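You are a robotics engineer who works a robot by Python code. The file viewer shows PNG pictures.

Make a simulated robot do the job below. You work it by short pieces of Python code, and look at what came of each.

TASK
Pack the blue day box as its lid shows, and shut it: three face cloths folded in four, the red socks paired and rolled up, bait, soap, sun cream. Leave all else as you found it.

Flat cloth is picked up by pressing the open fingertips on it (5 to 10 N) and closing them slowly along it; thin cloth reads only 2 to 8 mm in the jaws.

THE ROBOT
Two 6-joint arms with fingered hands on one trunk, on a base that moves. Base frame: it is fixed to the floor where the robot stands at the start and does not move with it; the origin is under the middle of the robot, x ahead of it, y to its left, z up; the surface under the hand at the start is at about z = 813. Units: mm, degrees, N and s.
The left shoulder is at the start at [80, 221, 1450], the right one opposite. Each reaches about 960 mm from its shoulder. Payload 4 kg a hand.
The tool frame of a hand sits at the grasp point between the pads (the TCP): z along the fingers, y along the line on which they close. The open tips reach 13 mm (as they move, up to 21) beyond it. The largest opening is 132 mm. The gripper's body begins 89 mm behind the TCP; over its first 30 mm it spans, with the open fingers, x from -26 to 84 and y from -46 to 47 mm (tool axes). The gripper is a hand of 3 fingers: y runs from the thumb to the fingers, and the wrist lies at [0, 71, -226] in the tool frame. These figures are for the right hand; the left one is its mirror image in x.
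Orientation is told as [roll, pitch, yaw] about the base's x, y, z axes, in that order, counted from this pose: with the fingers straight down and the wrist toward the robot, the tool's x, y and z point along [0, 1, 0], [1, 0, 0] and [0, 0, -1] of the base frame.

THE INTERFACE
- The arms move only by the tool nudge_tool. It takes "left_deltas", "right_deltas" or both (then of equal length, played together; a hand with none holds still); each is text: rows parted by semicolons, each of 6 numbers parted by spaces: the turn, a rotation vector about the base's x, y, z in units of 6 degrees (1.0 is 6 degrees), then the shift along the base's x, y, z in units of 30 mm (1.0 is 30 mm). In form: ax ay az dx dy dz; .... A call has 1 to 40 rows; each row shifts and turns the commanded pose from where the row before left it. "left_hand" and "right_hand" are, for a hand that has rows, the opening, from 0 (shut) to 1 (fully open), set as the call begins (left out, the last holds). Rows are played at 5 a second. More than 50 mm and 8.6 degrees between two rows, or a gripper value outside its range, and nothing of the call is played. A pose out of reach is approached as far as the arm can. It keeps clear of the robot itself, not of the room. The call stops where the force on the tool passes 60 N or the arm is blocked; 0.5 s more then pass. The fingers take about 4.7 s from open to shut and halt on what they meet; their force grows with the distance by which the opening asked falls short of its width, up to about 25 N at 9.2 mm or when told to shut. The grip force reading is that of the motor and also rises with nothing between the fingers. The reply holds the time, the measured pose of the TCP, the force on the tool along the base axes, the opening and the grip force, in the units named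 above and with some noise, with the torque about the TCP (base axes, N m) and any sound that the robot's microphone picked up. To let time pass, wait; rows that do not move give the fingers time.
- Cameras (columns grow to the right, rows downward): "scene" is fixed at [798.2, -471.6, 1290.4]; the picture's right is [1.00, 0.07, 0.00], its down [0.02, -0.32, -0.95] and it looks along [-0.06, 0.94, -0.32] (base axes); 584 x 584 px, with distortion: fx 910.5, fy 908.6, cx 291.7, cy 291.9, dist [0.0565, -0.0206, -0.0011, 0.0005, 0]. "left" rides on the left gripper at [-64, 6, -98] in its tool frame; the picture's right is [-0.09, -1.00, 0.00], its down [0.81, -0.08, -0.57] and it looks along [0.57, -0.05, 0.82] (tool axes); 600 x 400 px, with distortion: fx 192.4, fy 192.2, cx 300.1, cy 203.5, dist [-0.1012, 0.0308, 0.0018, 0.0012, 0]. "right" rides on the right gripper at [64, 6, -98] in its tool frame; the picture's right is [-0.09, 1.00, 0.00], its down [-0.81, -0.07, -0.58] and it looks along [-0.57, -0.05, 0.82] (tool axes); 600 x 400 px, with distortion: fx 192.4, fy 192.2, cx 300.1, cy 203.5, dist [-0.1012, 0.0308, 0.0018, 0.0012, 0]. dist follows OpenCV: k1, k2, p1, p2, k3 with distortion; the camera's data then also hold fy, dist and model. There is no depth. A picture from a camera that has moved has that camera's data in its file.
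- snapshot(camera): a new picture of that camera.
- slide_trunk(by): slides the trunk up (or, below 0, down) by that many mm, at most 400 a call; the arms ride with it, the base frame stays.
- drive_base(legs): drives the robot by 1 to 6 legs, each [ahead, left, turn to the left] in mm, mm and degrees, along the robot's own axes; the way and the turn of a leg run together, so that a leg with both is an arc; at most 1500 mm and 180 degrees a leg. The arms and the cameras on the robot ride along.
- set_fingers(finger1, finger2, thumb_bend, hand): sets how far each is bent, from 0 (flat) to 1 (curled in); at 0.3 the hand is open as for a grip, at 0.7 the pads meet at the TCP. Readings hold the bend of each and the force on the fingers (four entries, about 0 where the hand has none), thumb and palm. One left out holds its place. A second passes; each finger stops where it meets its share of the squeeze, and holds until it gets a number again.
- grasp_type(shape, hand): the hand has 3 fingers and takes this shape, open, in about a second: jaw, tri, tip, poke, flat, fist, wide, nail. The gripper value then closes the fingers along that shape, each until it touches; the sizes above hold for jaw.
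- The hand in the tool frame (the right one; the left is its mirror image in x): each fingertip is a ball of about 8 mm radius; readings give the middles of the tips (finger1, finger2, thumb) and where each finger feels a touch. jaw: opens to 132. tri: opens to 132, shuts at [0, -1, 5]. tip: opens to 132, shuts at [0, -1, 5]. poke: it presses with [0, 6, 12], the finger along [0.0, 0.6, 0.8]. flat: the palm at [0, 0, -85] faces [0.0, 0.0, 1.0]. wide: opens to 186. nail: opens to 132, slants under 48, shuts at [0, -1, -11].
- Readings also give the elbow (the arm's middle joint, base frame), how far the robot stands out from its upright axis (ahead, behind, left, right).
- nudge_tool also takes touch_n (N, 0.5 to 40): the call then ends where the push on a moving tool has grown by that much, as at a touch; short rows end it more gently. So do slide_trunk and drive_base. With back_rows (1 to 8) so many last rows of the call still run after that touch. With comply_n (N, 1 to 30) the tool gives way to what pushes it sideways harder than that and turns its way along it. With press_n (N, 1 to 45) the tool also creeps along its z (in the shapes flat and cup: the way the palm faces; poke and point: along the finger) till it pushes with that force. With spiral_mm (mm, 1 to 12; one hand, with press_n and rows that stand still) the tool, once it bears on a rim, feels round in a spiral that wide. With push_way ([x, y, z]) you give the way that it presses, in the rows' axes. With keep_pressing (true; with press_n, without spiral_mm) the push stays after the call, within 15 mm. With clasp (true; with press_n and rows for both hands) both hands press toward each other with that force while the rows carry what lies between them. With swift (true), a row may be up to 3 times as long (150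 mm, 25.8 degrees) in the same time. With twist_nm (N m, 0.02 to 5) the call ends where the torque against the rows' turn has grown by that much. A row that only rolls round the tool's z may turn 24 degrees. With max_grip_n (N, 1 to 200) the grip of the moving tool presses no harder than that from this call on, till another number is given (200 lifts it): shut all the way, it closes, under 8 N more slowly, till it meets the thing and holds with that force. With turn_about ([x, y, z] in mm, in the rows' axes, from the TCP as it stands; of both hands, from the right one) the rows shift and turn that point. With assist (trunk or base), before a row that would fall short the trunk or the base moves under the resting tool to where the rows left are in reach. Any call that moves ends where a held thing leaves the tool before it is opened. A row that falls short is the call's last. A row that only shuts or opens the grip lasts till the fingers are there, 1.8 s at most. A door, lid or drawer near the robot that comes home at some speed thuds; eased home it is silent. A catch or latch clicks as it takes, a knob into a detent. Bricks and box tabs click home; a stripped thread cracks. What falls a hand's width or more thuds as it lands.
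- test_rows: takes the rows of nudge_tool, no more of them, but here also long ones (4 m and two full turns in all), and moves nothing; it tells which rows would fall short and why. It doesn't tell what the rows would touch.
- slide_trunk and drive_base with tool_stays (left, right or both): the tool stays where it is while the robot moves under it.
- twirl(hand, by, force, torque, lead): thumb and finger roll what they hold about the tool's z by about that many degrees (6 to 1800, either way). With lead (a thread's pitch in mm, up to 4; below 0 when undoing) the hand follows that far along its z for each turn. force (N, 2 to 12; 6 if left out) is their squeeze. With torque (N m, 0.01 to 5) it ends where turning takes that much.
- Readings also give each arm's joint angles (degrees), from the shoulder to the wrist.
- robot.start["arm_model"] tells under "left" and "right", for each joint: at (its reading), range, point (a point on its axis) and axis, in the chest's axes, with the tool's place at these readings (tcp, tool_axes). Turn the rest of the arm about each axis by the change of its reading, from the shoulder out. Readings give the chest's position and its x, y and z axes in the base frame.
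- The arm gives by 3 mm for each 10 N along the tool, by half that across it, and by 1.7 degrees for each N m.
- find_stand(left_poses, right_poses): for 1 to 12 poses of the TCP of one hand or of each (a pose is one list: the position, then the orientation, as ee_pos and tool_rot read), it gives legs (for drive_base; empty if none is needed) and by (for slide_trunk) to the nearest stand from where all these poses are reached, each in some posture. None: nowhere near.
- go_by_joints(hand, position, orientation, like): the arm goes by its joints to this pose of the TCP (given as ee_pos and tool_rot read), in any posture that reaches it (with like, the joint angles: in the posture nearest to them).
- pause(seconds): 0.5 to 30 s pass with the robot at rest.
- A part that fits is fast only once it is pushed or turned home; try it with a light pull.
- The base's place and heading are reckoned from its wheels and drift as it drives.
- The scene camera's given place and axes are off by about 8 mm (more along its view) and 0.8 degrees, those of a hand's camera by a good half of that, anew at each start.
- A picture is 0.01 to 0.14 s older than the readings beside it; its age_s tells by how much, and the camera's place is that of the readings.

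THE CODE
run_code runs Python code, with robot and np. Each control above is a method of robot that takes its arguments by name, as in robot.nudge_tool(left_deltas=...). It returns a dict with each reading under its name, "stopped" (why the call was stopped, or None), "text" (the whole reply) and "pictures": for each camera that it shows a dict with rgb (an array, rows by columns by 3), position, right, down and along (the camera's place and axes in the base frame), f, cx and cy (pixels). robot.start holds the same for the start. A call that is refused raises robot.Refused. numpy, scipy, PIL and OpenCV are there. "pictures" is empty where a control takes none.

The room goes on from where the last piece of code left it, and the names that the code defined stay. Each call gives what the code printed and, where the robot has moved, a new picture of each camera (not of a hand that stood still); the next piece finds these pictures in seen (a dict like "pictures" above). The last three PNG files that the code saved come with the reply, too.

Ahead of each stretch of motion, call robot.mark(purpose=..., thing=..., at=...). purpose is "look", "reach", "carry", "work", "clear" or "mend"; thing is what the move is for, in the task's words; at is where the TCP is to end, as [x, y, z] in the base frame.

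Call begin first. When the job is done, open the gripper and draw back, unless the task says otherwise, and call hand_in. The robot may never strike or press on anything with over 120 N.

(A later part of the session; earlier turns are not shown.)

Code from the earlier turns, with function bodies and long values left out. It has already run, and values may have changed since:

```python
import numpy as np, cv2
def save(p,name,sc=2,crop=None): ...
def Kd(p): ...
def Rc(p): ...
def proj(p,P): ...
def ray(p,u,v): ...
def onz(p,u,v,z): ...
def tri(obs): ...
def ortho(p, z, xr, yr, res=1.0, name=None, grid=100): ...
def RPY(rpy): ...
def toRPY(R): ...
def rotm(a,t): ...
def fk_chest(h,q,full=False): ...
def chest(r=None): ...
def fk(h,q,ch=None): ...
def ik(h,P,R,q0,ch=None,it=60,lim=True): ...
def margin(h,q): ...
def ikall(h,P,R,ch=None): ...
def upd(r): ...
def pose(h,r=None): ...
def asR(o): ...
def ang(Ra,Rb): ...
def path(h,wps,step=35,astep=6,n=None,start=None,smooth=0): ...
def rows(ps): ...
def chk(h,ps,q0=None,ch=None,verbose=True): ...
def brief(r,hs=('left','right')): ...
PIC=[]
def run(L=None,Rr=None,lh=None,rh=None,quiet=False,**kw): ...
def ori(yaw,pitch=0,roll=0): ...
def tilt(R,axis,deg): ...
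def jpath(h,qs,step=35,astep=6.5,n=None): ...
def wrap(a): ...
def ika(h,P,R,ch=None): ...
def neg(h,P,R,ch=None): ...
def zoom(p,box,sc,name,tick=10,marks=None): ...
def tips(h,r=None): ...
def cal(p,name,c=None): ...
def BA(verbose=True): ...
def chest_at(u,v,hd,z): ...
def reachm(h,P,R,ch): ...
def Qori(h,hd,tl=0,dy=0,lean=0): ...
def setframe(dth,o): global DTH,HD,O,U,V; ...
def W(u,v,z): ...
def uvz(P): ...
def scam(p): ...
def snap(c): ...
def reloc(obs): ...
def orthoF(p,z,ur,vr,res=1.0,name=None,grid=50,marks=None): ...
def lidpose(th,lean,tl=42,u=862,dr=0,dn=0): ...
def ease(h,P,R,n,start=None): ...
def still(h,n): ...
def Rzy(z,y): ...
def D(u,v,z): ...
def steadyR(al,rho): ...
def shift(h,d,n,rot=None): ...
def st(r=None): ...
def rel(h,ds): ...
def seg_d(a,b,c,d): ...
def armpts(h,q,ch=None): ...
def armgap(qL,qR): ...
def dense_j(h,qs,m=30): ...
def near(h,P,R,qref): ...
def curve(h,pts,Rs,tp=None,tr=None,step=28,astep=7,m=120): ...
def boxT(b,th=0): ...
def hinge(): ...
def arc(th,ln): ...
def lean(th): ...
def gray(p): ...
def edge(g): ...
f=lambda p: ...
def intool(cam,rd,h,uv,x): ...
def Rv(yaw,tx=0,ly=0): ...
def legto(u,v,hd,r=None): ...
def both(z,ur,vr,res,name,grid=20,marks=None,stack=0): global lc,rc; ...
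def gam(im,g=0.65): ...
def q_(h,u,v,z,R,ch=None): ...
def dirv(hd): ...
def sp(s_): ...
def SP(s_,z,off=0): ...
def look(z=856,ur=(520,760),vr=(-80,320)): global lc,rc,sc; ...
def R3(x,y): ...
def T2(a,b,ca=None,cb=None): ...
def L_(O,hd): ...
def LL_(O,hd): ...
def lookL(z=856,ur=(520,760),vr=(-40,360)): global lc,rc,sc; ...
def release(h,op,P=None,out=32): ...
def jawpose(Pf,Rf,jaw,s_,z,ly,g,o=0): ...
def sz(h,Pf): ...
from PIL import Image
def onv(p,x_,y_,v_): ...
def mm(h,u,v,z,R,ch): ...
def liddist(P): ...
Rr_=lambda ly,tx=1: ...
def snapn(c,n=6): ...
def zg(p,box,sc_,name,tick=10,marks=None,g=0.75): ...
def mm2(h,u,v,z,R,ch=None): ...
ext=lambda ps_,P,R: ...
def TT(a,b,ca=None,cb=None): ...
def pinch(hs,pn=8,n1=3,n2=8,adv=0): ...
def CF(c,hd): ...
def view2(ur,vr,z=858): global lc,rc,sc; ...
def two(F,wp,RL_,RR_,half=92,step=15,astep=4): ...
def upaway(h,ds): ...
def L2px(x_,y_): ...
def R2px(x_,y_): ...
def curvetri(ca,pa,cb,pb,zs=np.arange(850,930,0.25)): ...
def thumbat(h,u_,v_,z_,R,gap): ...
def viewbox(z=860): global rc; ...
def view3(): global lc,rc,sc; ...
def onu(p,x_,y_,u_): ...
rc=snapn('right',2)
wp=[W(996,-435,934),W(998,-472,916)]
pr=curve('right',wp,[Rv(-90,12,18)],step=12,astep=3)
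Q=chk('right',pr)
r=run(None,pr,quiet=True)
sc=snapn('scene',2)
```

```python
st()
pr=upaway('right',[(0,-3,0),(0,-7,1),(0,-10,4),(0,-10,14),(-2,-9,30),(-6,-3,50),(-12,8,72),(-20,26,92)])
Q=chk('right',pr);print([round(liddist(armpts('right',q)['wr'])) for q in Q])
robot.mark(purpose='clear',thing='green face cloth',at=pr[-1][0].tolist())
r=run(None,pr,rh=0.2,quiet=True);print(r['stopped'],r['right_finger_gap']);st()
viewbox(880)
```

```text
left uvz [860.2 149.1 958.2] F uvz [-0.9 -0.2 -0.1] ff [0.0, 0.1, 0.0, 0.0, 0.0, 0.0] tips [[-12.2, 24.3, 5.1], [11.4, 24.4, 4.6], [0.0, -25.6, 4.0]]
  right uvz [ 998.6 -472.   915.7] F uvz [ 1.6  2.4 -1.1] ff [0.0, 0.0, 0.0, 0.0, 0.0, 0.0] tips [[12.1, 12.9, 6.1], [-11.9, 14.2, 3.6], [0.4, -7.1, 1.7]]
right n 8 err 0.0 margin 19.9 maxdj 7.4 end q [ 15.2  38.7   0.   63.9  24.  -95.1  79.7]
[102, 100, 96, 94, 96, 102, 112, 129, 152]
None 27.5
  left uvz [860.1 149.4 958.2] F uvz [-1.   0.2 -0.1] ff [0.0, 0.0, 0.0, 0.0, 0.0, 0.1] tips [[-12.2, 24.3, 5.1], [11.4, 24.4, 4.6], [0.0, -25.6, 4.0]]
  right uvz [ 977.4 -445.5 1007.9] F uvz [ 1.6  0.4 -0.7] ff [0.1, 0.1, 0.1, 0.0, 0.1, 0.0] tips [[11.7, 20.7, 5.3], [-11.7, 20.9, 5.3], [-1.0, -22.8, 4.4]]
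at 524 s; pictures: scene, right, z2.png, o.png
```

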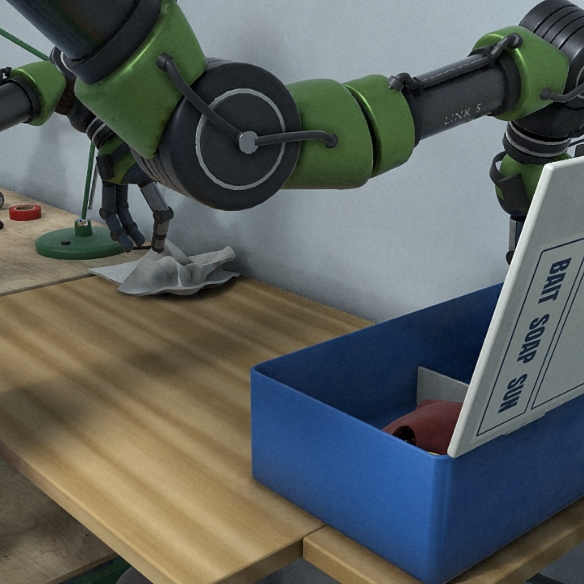

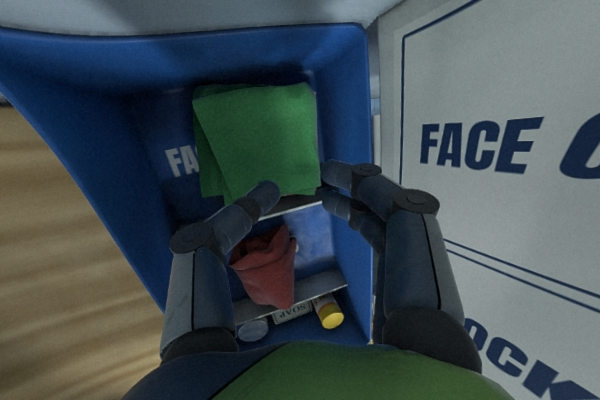

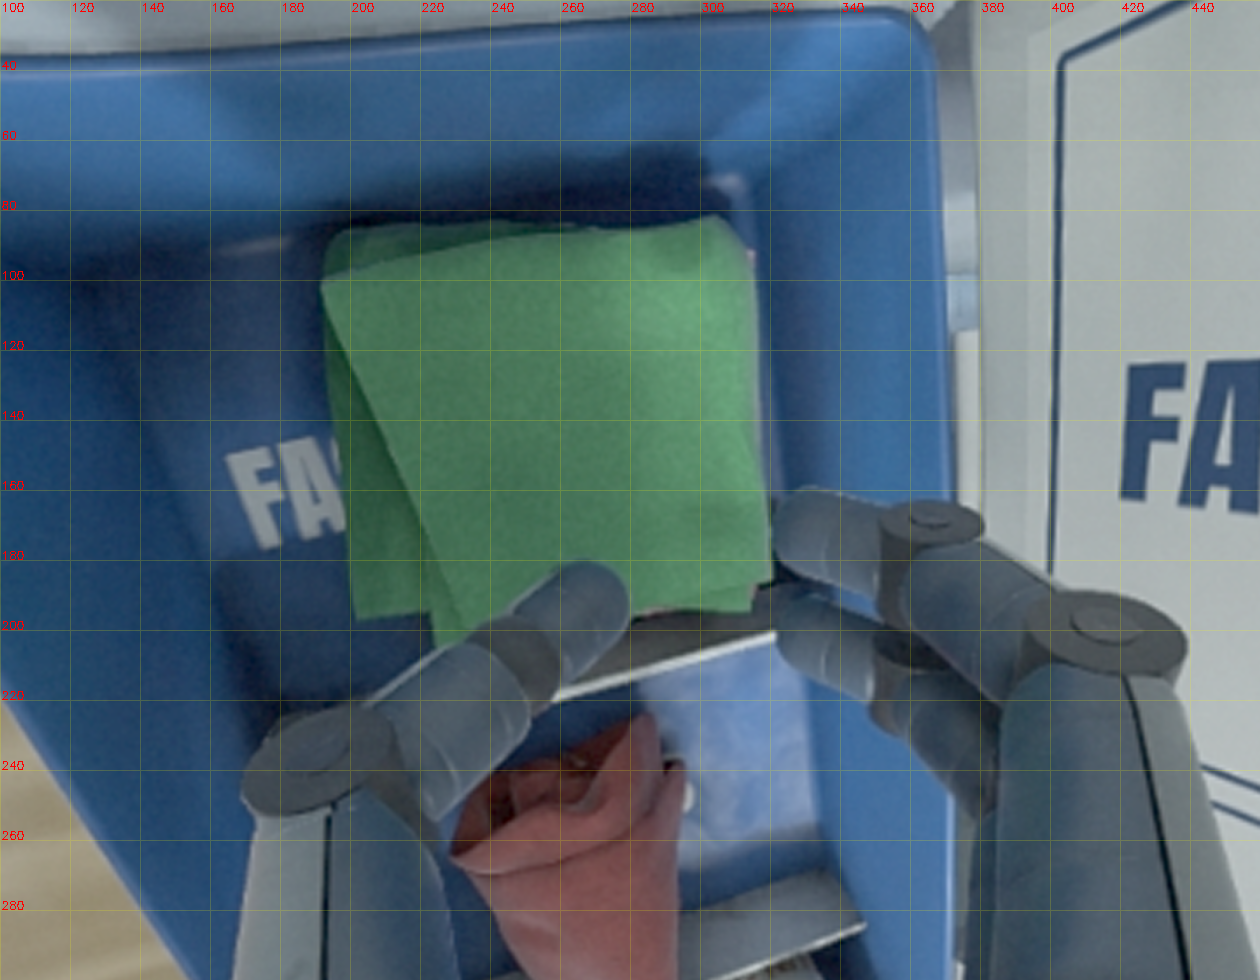

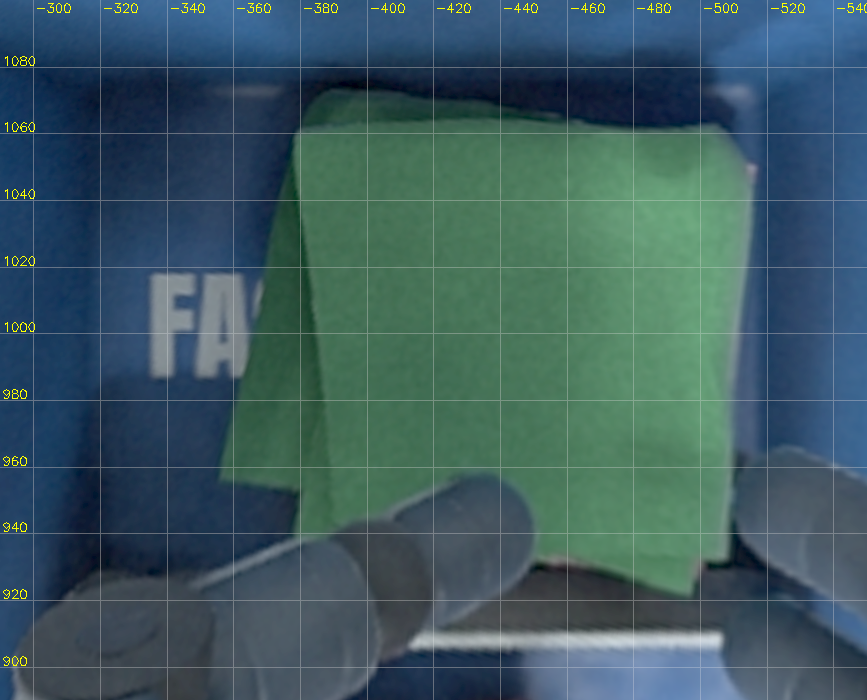

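```python
rcG1=rc
pr=path('right',[(W(925,-400,1012),Rv(-90,14,10))],n=4)
chk('right',pr)
r=run(None,pr,quiet=True);print(r['stopped']);st()
viewbox(880)
zg(rc,(190,10,390,170),6,'z2.png',tick=10,g=0.55)
```

```text
right n 4 err 0.0 margin 13.8 maxdj 5.1 end q [  15.2   28.     0.    82.1   32.8 -101.2   83.5]
None
  left uvz [860.  149.3 958.3] F uvz [-0.8 -0.2 -0.1] ff [0.1, 0.1, 0.0, 0.0, 0.0, 0.1] tips [[-12.2, 24.3, 5.1], [11.4, 24.4, 4.6], [0.0, -25.6, 4.0]]
  right uvz [ 925.2 -400.1 1012.5] F uvz [ 1.2  0.9 -1.2] ff [0.0, 0.1, 0.0, 0.1, 0.0, 0.1] tips [[11.7, 20.7, 5.3], [-11.7, 20.9, 5.3], [-1.0, -22.8, 4.4]]
at 525 s; pictures: scene, right, o.png, z2.png
```

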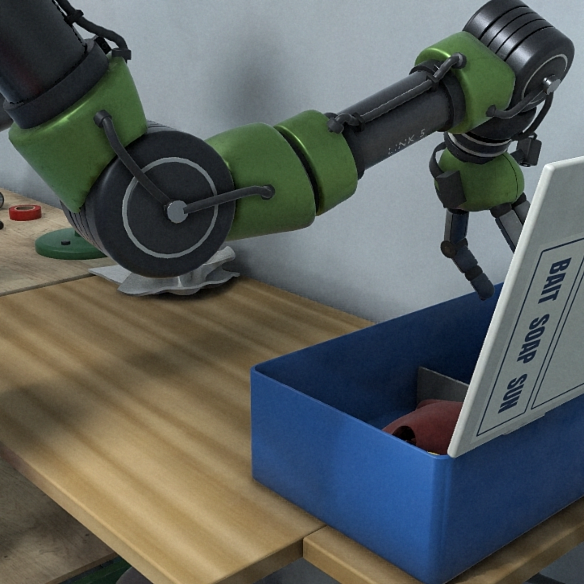

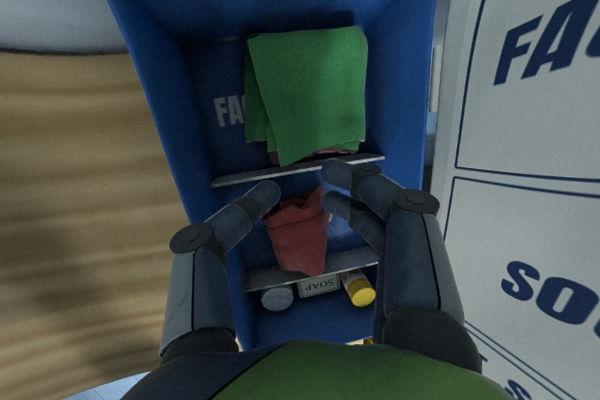

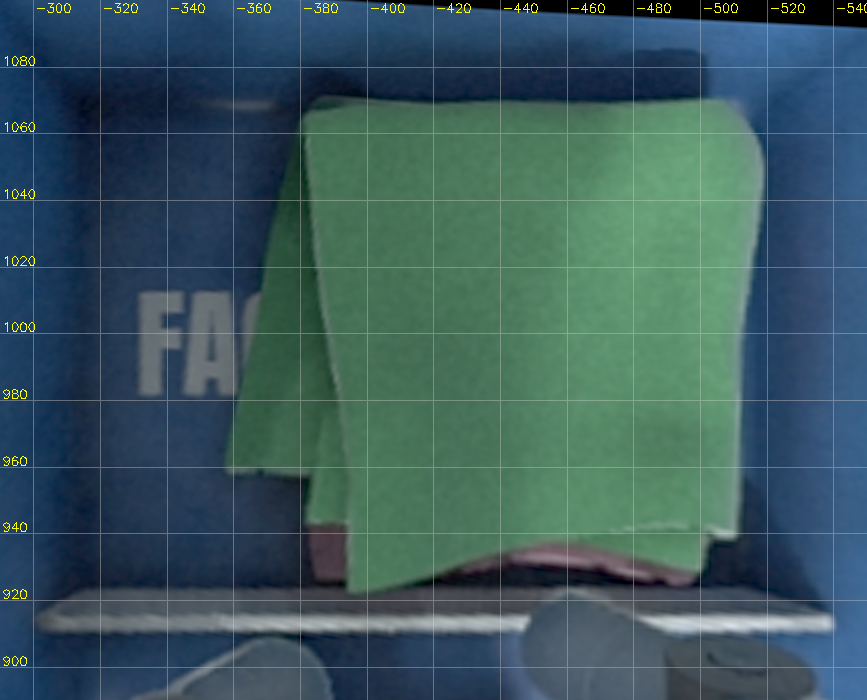

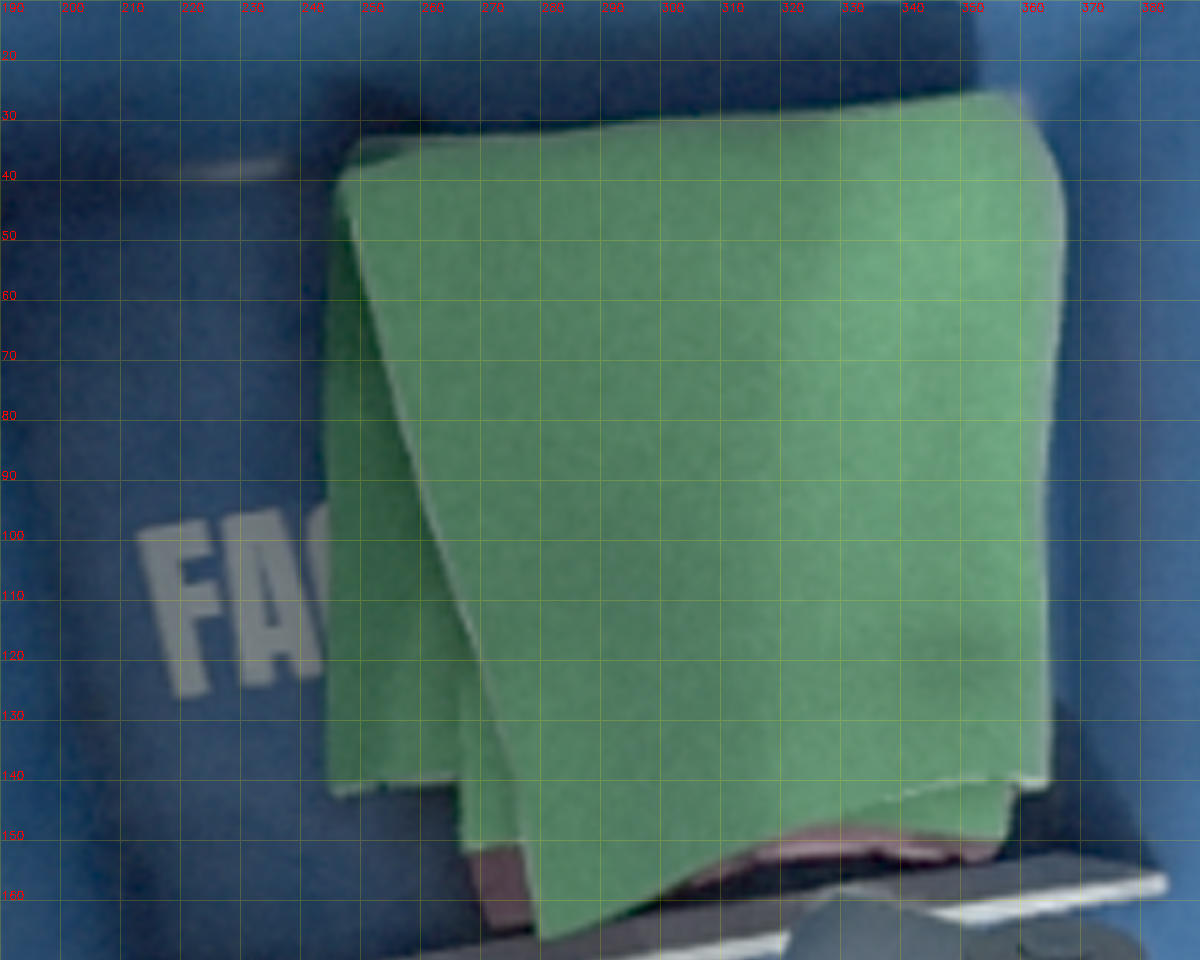

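```python
rcG2=snapn('right',10)
print('cams',uvz(rcG1['position']),uvz(rcG2['position']))
print('under corner',TT((201,197),(245,142),rcG1,rcG2))
print('fold near outer',TT((321,186),(365,141),rcG1,rcG2),'inner',TT((315,194),(357,149),rcG1,rcG2))
print('top far-left',TT((192,102),(246,39),rcG1,rcG2))
for nm_,px in[('top outer',(280,166)),('top inner',(267,152)),('pink a',(268,152)),('pink b',(272,164)),('pink fold',(355,152))]:
    print(nm_,[uvz(onz(rcG2,*px,z_)).round(0).tolist() for z_ in(860,875,890)])
zg(rcG2,(235,120,375,185),9,'z2.png',tick=10,g=0.45)
print(len(PIC))
ims=[]
for P_ in PIC[-7:]:
    if 'right' in P_:
        c_=cal(P_['right'],'right');ims.append((255*(orthoF(c_,870,(890,1090),(-540,-300),0.6,None,20)/255.)**0.55).astype(np.uint8));print(uvz(c_['position']))
while len(ims)%3:ims.append(ims[-1]*0)
Image.fromarray(np.concatenate([np.concatenate(ims[i:i+3],1) for i in range(0,len(ims),3)],0)).save('o.png')
```

```text
cams [1020.9 -420.  1119.3] [ 964.2 -388.6 1128.1]
under corner ([960.0, -359.0, 892.0], [0.5, 0.5])
fold near outer ([941.0, -498.0, 906.0], [0.2, 0.2]) inner ([933.0, -489.0, 905.0], [0.9, 0.9])
top far-left ([1056.0, -382.0, 904.0], [0.9, 0.9])
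top outer [[920.0, -395.0, 860.0], [922.0, -395.0, 875.0], [925.0, -394.0, 890.0]]
top inner [[941.0, -381.0, 860.0], [943.0, -381.0, 875.0], [944.0, -382.0, 890.0]]
pink a [[941.0, -382.0, 860.0], [942.0, -383.0, 875.0], [944.0, -383.0, 890.0]]
pink b [[924.0, -385.0, 860.0], [926.0, -385.0, 875.0], [929.0, -385.0, 890.0]]
pink fold [[923.0, -505.0, 860.0], [925.0, -499.0, 875.0], [928.0, -492.0, 890.0]]
0
Traceback (most recent call last):
  File "code222", line 16, in <module>
    Image.fromarray(np.concatenate([np.concatenate(ims[i:i+3],1) for i in range(0,len(ims),3)],0)).save('o.png')
                    ~~~~~~~~~~~~~~^^^^^^^^^^^^^^^^^^^^^^^^^^^^^^^^^^^^^^^^^^^^^^^^^^^^^^^^^^^^^^^
ValueError: need at least one array to concatenate
at 525 s; pictures: z2.png
```

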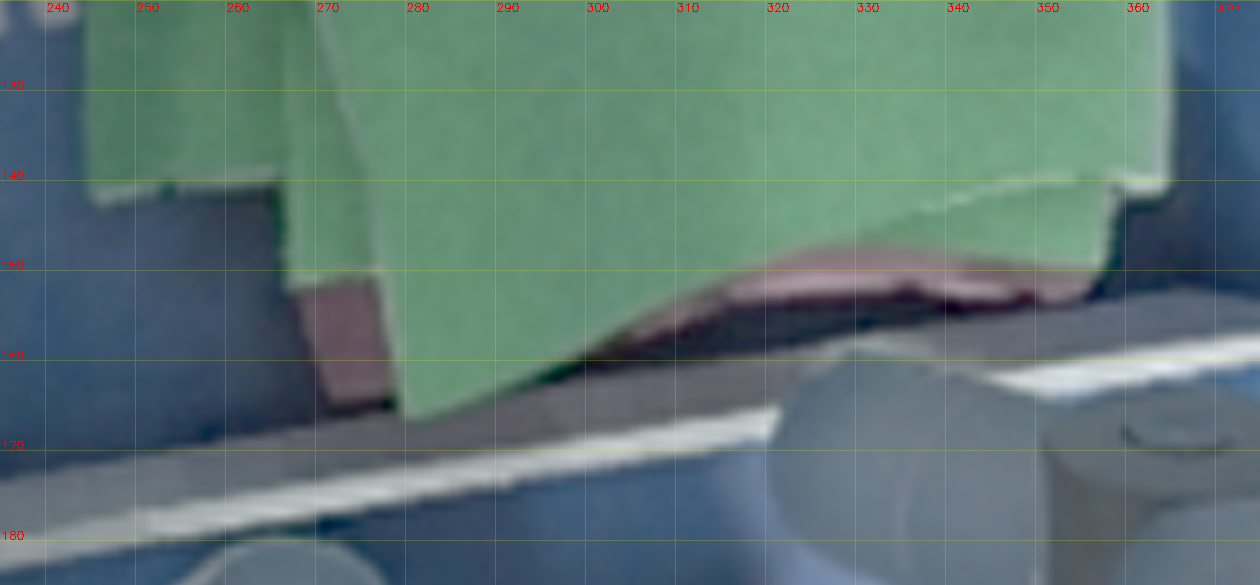

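```python
g=W(942,-410,940)
robot.mark(purpose='mend',thing='green face cloth (square up the top layer)',at=W(960,-392,910).tolist())
pr=path('right',[(g,Rv(-90,4,0))],n=5)
Q=chk('right',pr);print([round(liddist(armpts('right',q)['wr'])) for q in Q])
r=run(None,pr,rh=0.12,quiet=True);print(r['stopped'],r['right_finger_gap']);st()
viewbox(897)
rcG3=rc
```

```text
right n 5 err 0.0 margin 13.8 maxdj 8.8 end q [ 18.7  40.1   0.   48.9  39.6 -96.1  75.1]
[165, 151, 137, 124, 110, 96]
None 15.5
  left uvz [859.9 149.1 958.4] F uvz [-0.9  0.1 -0.2] ff [0.0, 0.0, 0.0, 0.0, 0.0, 0.0] tips [[-12.2, 24.3, 5.1], [11.4, 24.4, 4.6], [0.0, -25.6, 4.0]]
  right uvz [ 941.7 -410.7  939.1] F uvz [ 0.2  1.5 -0.5] ff [0.0, 0.0, 0.0, 0.1, 0.0, 0.0] tips [[12.2, 15.2, 5.5], [-11.4, 16.2, 6.2], [-0.8, -17.0, 4.4]]
at 527 s; pictures: scene, right, z2.png, o.png
```

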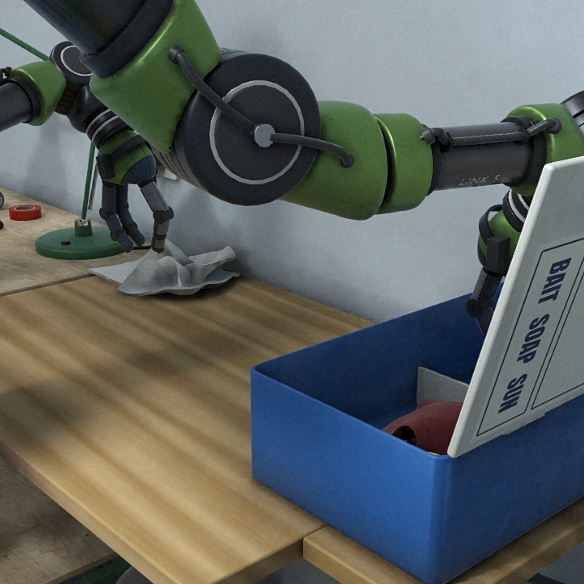

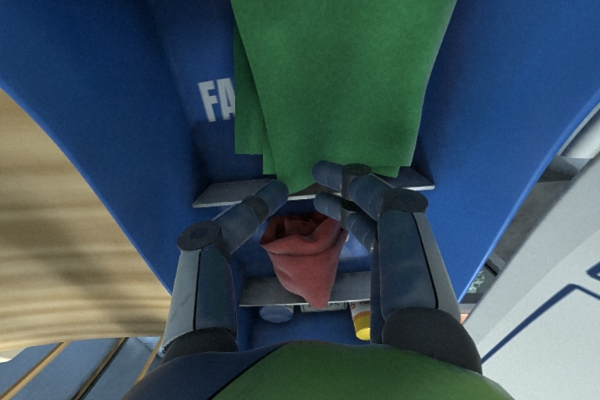

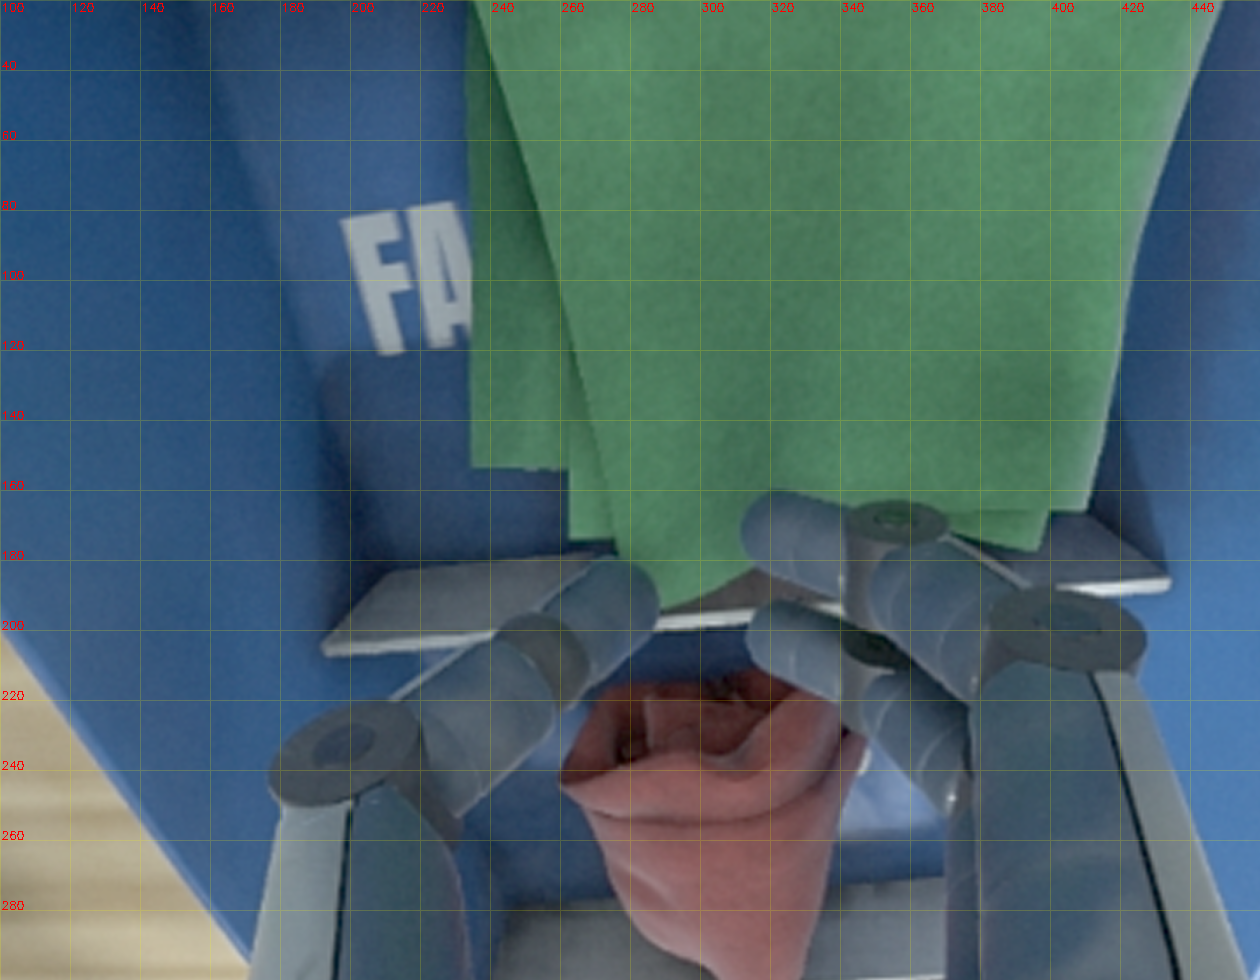

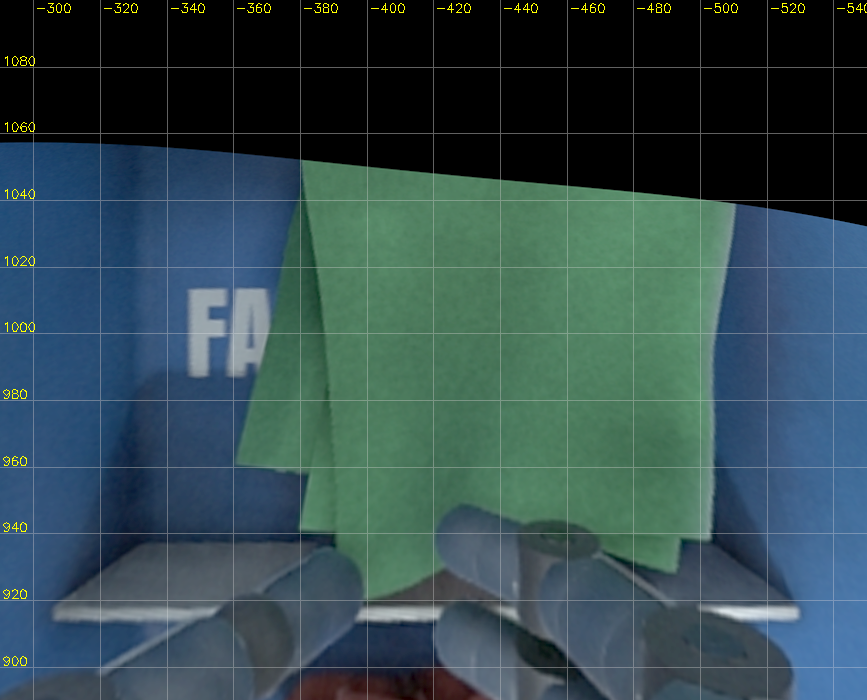

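```python
import inspect
st()
```

```text
  left uvz [859.9 149.1 958.4] F uvz [-0.9  0.1 -0.2] ff [0.0, 0.0, 0.0, 0.0, 0.0, 0.0] tips [[-12.2, 24.3, 5.1], [11.4, 24.4, 4.6], [0.0, -25.6, 4.0]]
  right uvz [ 941.7 -410.7  939.1] F uvz [ 0.2  1.5 -0.5] ff [0.0, 0.0, 0.0, 0.1, 0.0, 0.0] tips [[12.2, 15.2, 5.5], [-11.4, 16.2, 6.2], [-0.8, -17.0, 4.4]]
at 527 s; pictures: none, as the robot has not moved
```

```python
viewbox(897)
sc=snap('scene');Image.fromarray(gam(sc['rgb'])).resize((1168,1168),Image.LANCZOS).save('z3.png')
```

```text
at 527 s; pictures: z2.png, o.png, z3.png
```

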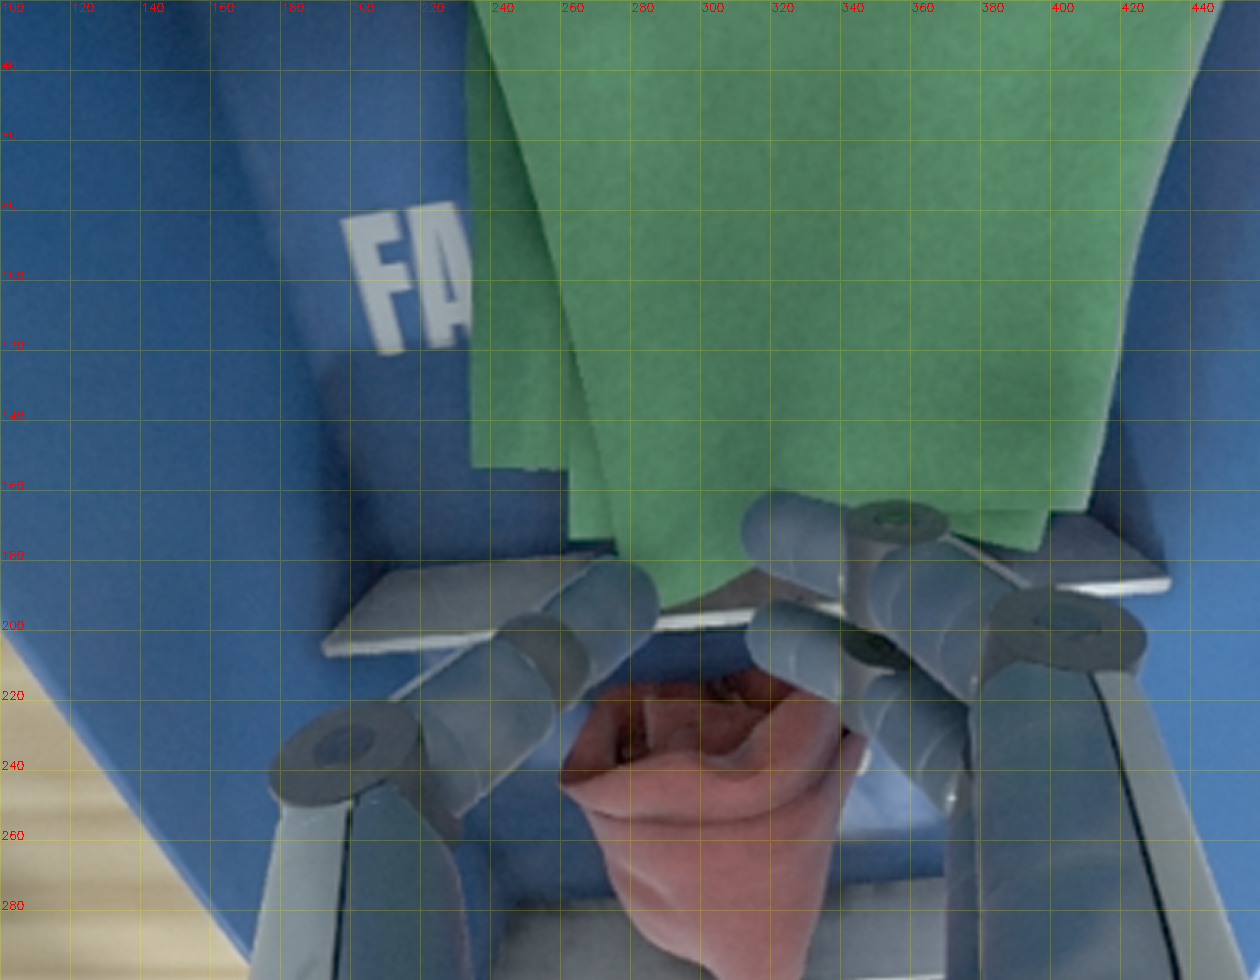

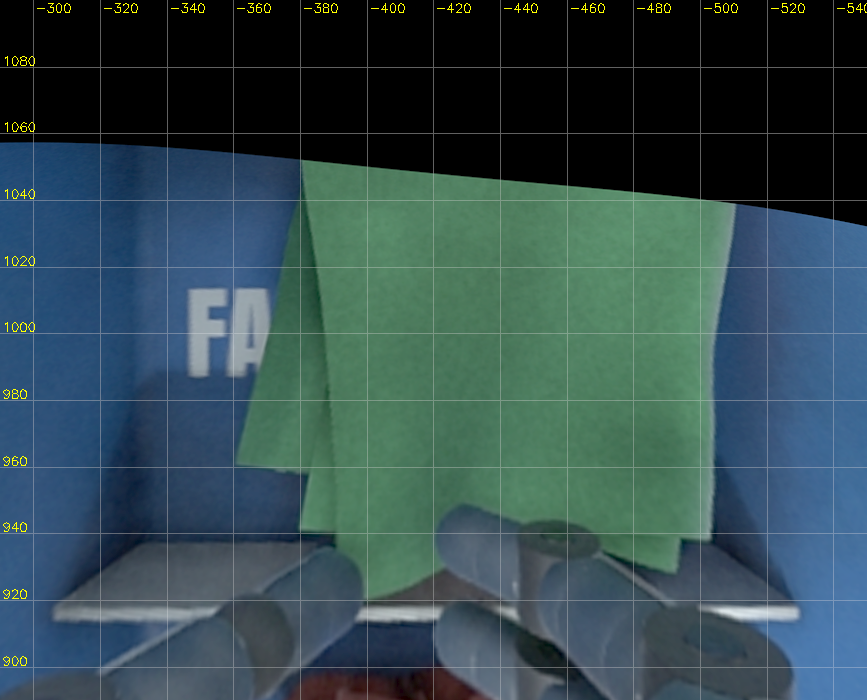

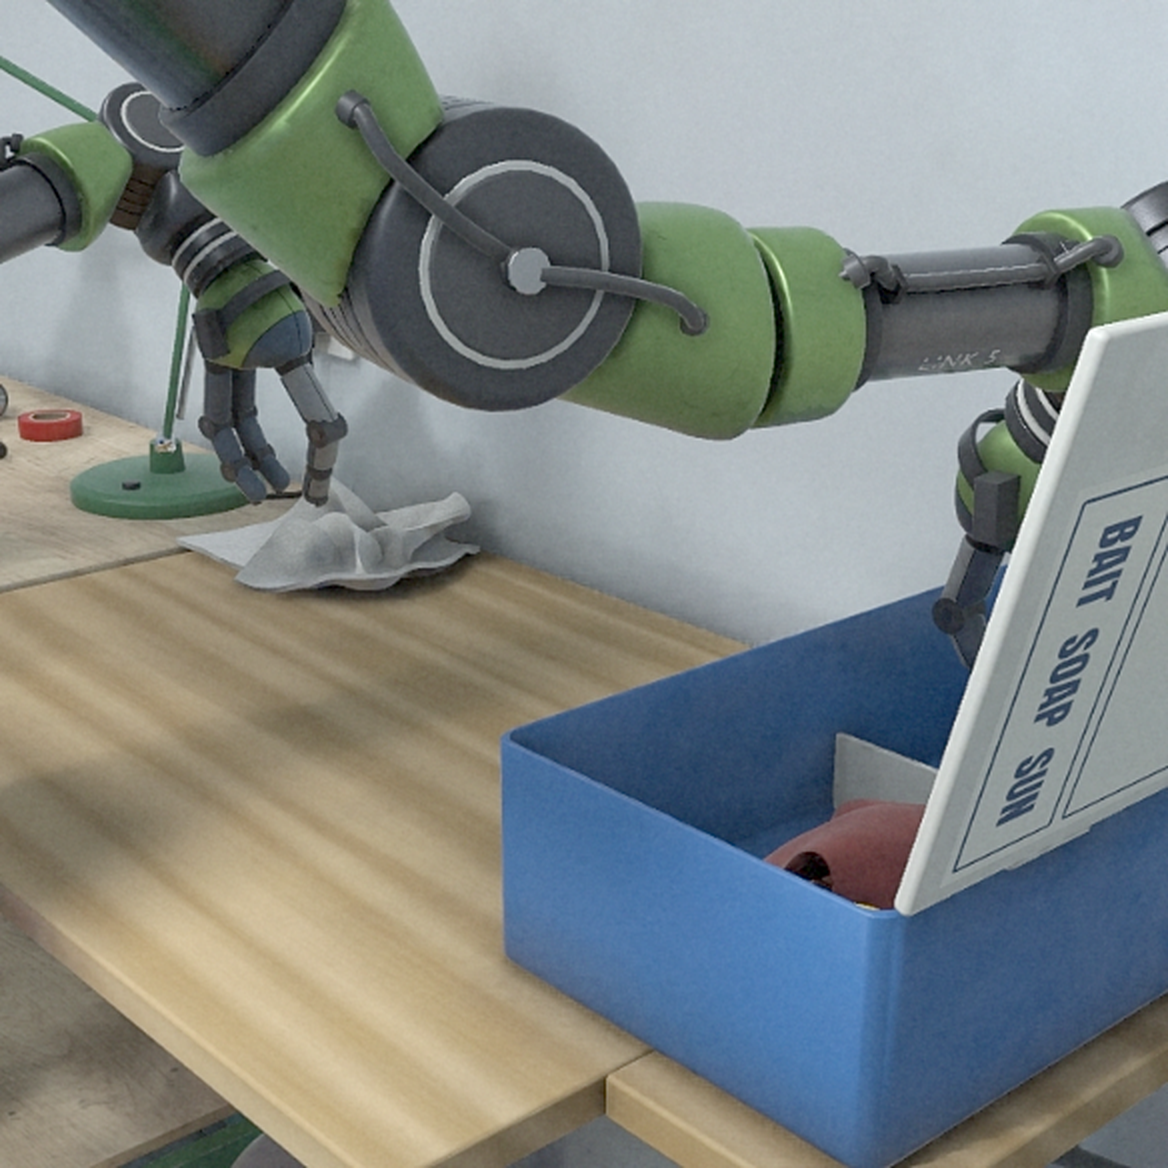

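```python
robot.mark(purpose='mend',thing='green face cloth',at=W(960,-394,905).round().tolist())
P,R=pose('right')
ps=path('right',[(W(942,-411,904),R)],step=7)
r=run(None,ps);st()
viewbox(892)
```

```text
t 528.8 stopped: None
right pos [942.7, 407.5, 903.7] rot [3.9, 0.1, -42.8] F [0.5, 0.5, 0.2] gap 15.5 grip 0.0 q [19.0, 40.9, 0.0, 41.9, 39.4, -91.4, 70.8]
  left uvz [860.1 149.1 958.2] F uvz [-0.7  0.  -0.4] ff [0.1, 0.0, 0.0, 0.0, 0.0, 0.0] tips [[-12.2, 24.3, 5.1], [11.4, 24.4, 4.6], [0.0, -25.6, 4.0]]
  right uvz [ 942.1 -411.1  903.7] F uvz [ 0.9  1.  -0.6] ff [0.1, 0.0, 0.0, 0.1, 0.0, 0.1] tips [[12.3, 15.2, 5.6], [-11.4, 16.2, 6.2], [-0.8, -17.0, 4.4]]
at 529 s; pictures: scene, right, z2.png, o.png
```

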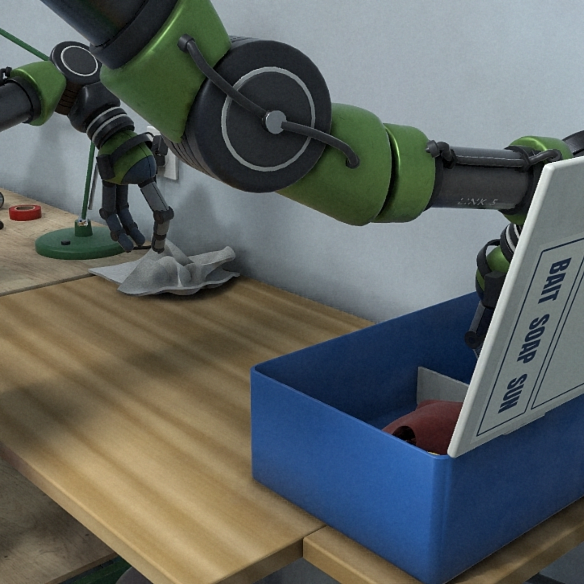

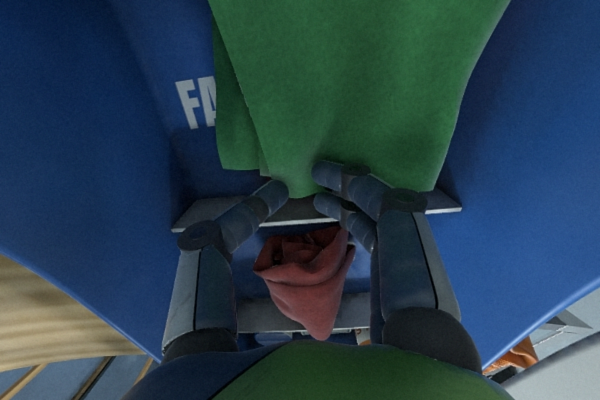

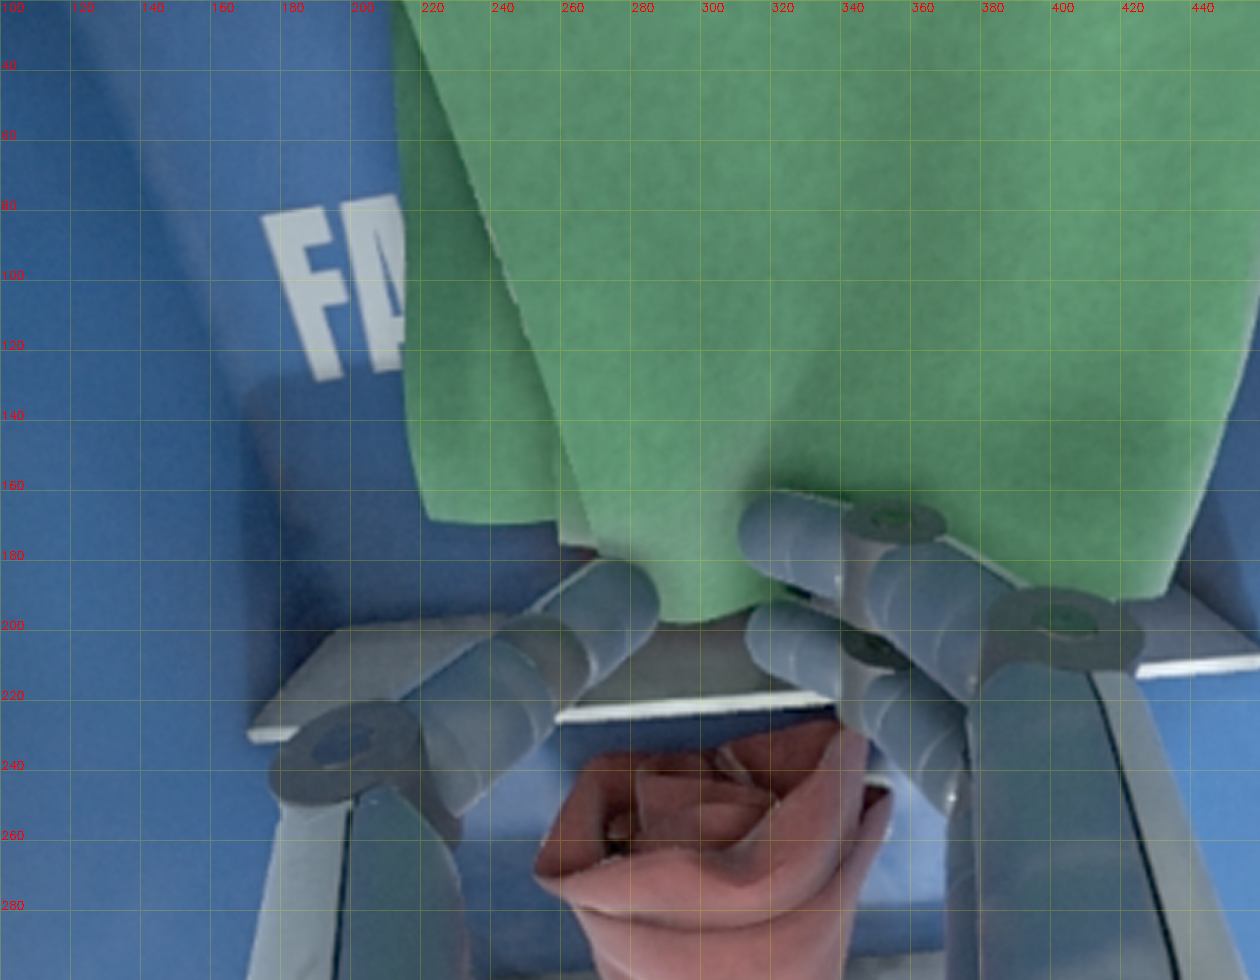

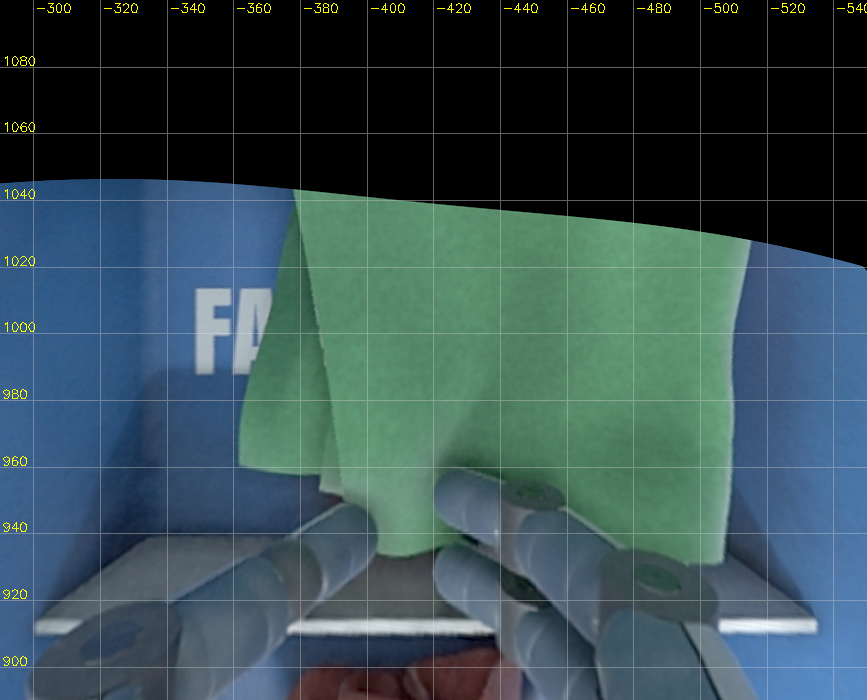

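```python
P,R=pose('right')
ps=path('right',[(W(956,-395,903),R)],step=5)
r=run(None,ps);st()
viewbox(890)
```

```text
t 530.3 stopped: None
right pos [940.0, 428.8, 902.9] rot [3.8, 0.1, -42.8] F [0.5, -1.5, 0.7] gap 16.0 grip 0.0 q [17.1, 43.9, 0.0, 36.2, 39.7, -88.2, 70.5]
  left uvz [860.3 149.1 958.2] F uvz [-0.9  0.1 -0.4] ff [0.0, 0.1, 0.1, 0.0, 0.0, 0.1] tips [[-12.2, 24.3, 5.1], [11.4, 24.4, 4.6], [0.0, -25.6, 4.0]]
  right uvz [ 955.9 -394.7  902.9] F uvz [-0.6 -0.4 -0.1] ff [0.1, 0.1, 0.0, 0.1, 0.0, 0.0] tips [[12.9, 16.1, 4.5], [-11.4, 16.2, 6.2], [-0.8, -17.0, 4.4]]
at 531 s; pictures: scene, right, z2.png, o.png
```

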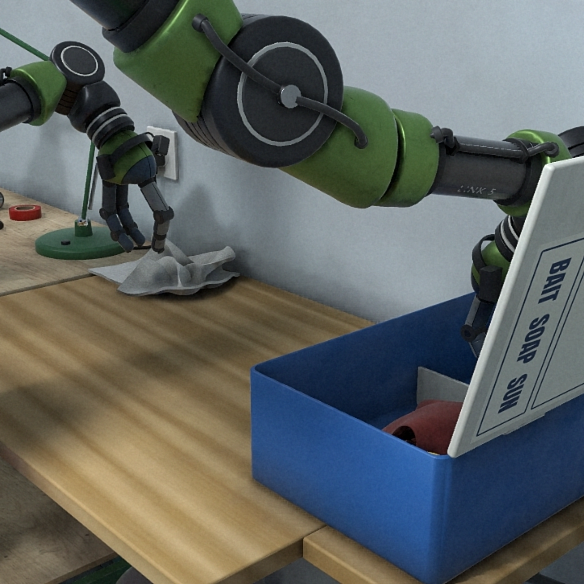

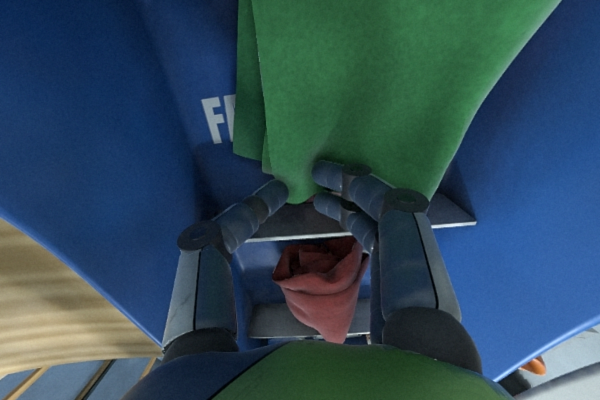

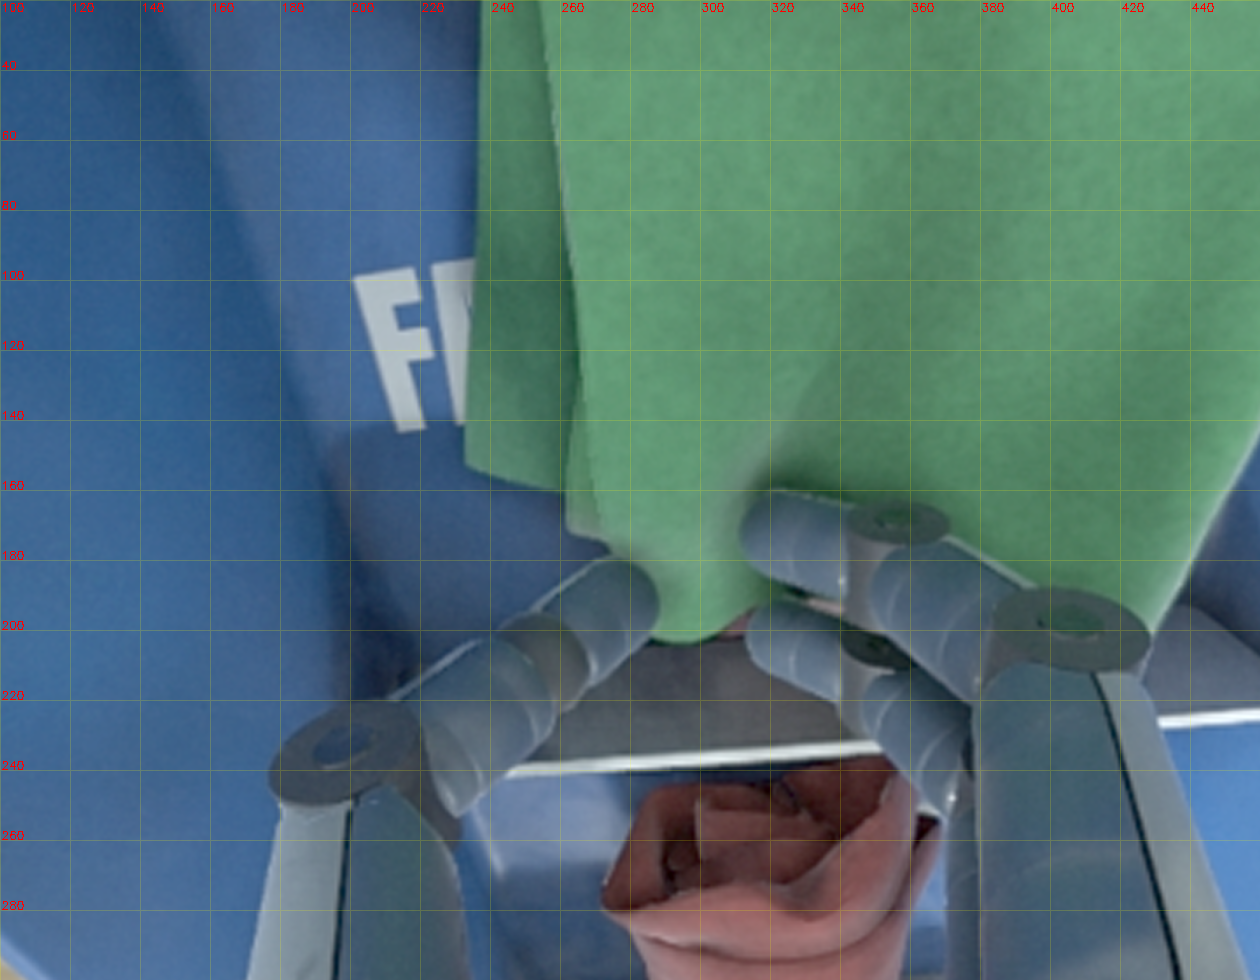

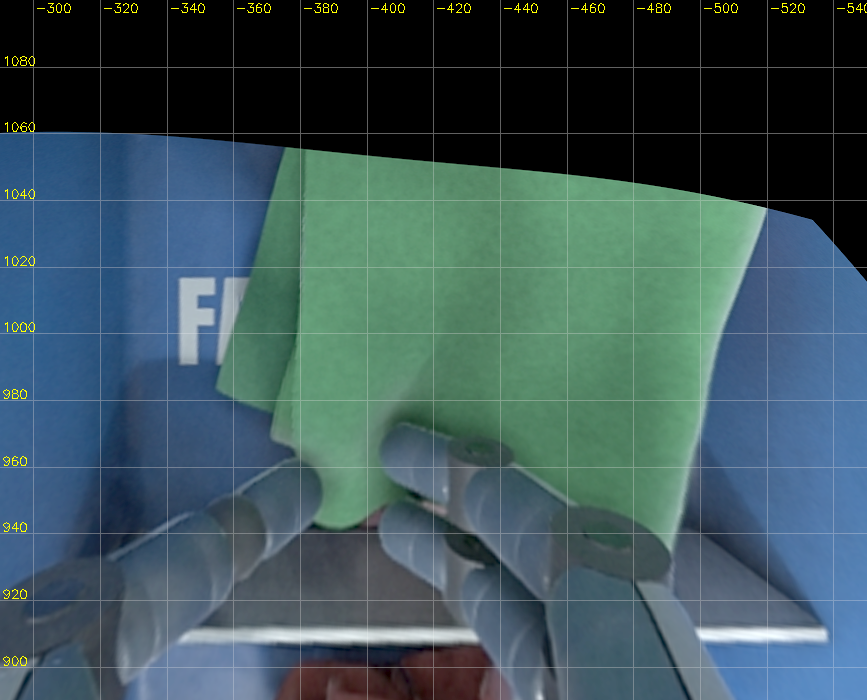

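```python
P,R=pose('right')
ps=shift('right',D(1,0,-4),6)
r=run(None,ps,rh=0.0);st()
viewbox(890)
```

```text
t 534.0 stopped: None
right pos [940.9, 429.6, 899.5] rot [3.9, 0.1, -42.7] F [-0.5, -0.1, 0.5] gap 0.0 grip 24.7 q [17.1, 44.7, 0.0, 34.0, 39.7, -87.1, 69.6]
  left uvz [860.1 149.2 958.3] F uvz [-0.8  0.2 -0.5] ff [0.1, 0.0, 0.0, 0.0, 0.0, 0.0] tips [[-12.2, 24.3, 5.1], [11.4, 24.4, 4.6], [0.0, -25.6, 4.0]]
  right uvz [ 957.1 -394.8  899.5] F uvz [-0.2  1.3 -0.3] ff [0.0, 0.0, 0.0, 0.0, 0.0, 0.1] tips [[12.2, 5.6, 5.7], [-11.8, 2.0, 4.6], [-0.7, -7.8, 5.0]]
at 534 s; pictures: scene, right, z2.png, o.png
```

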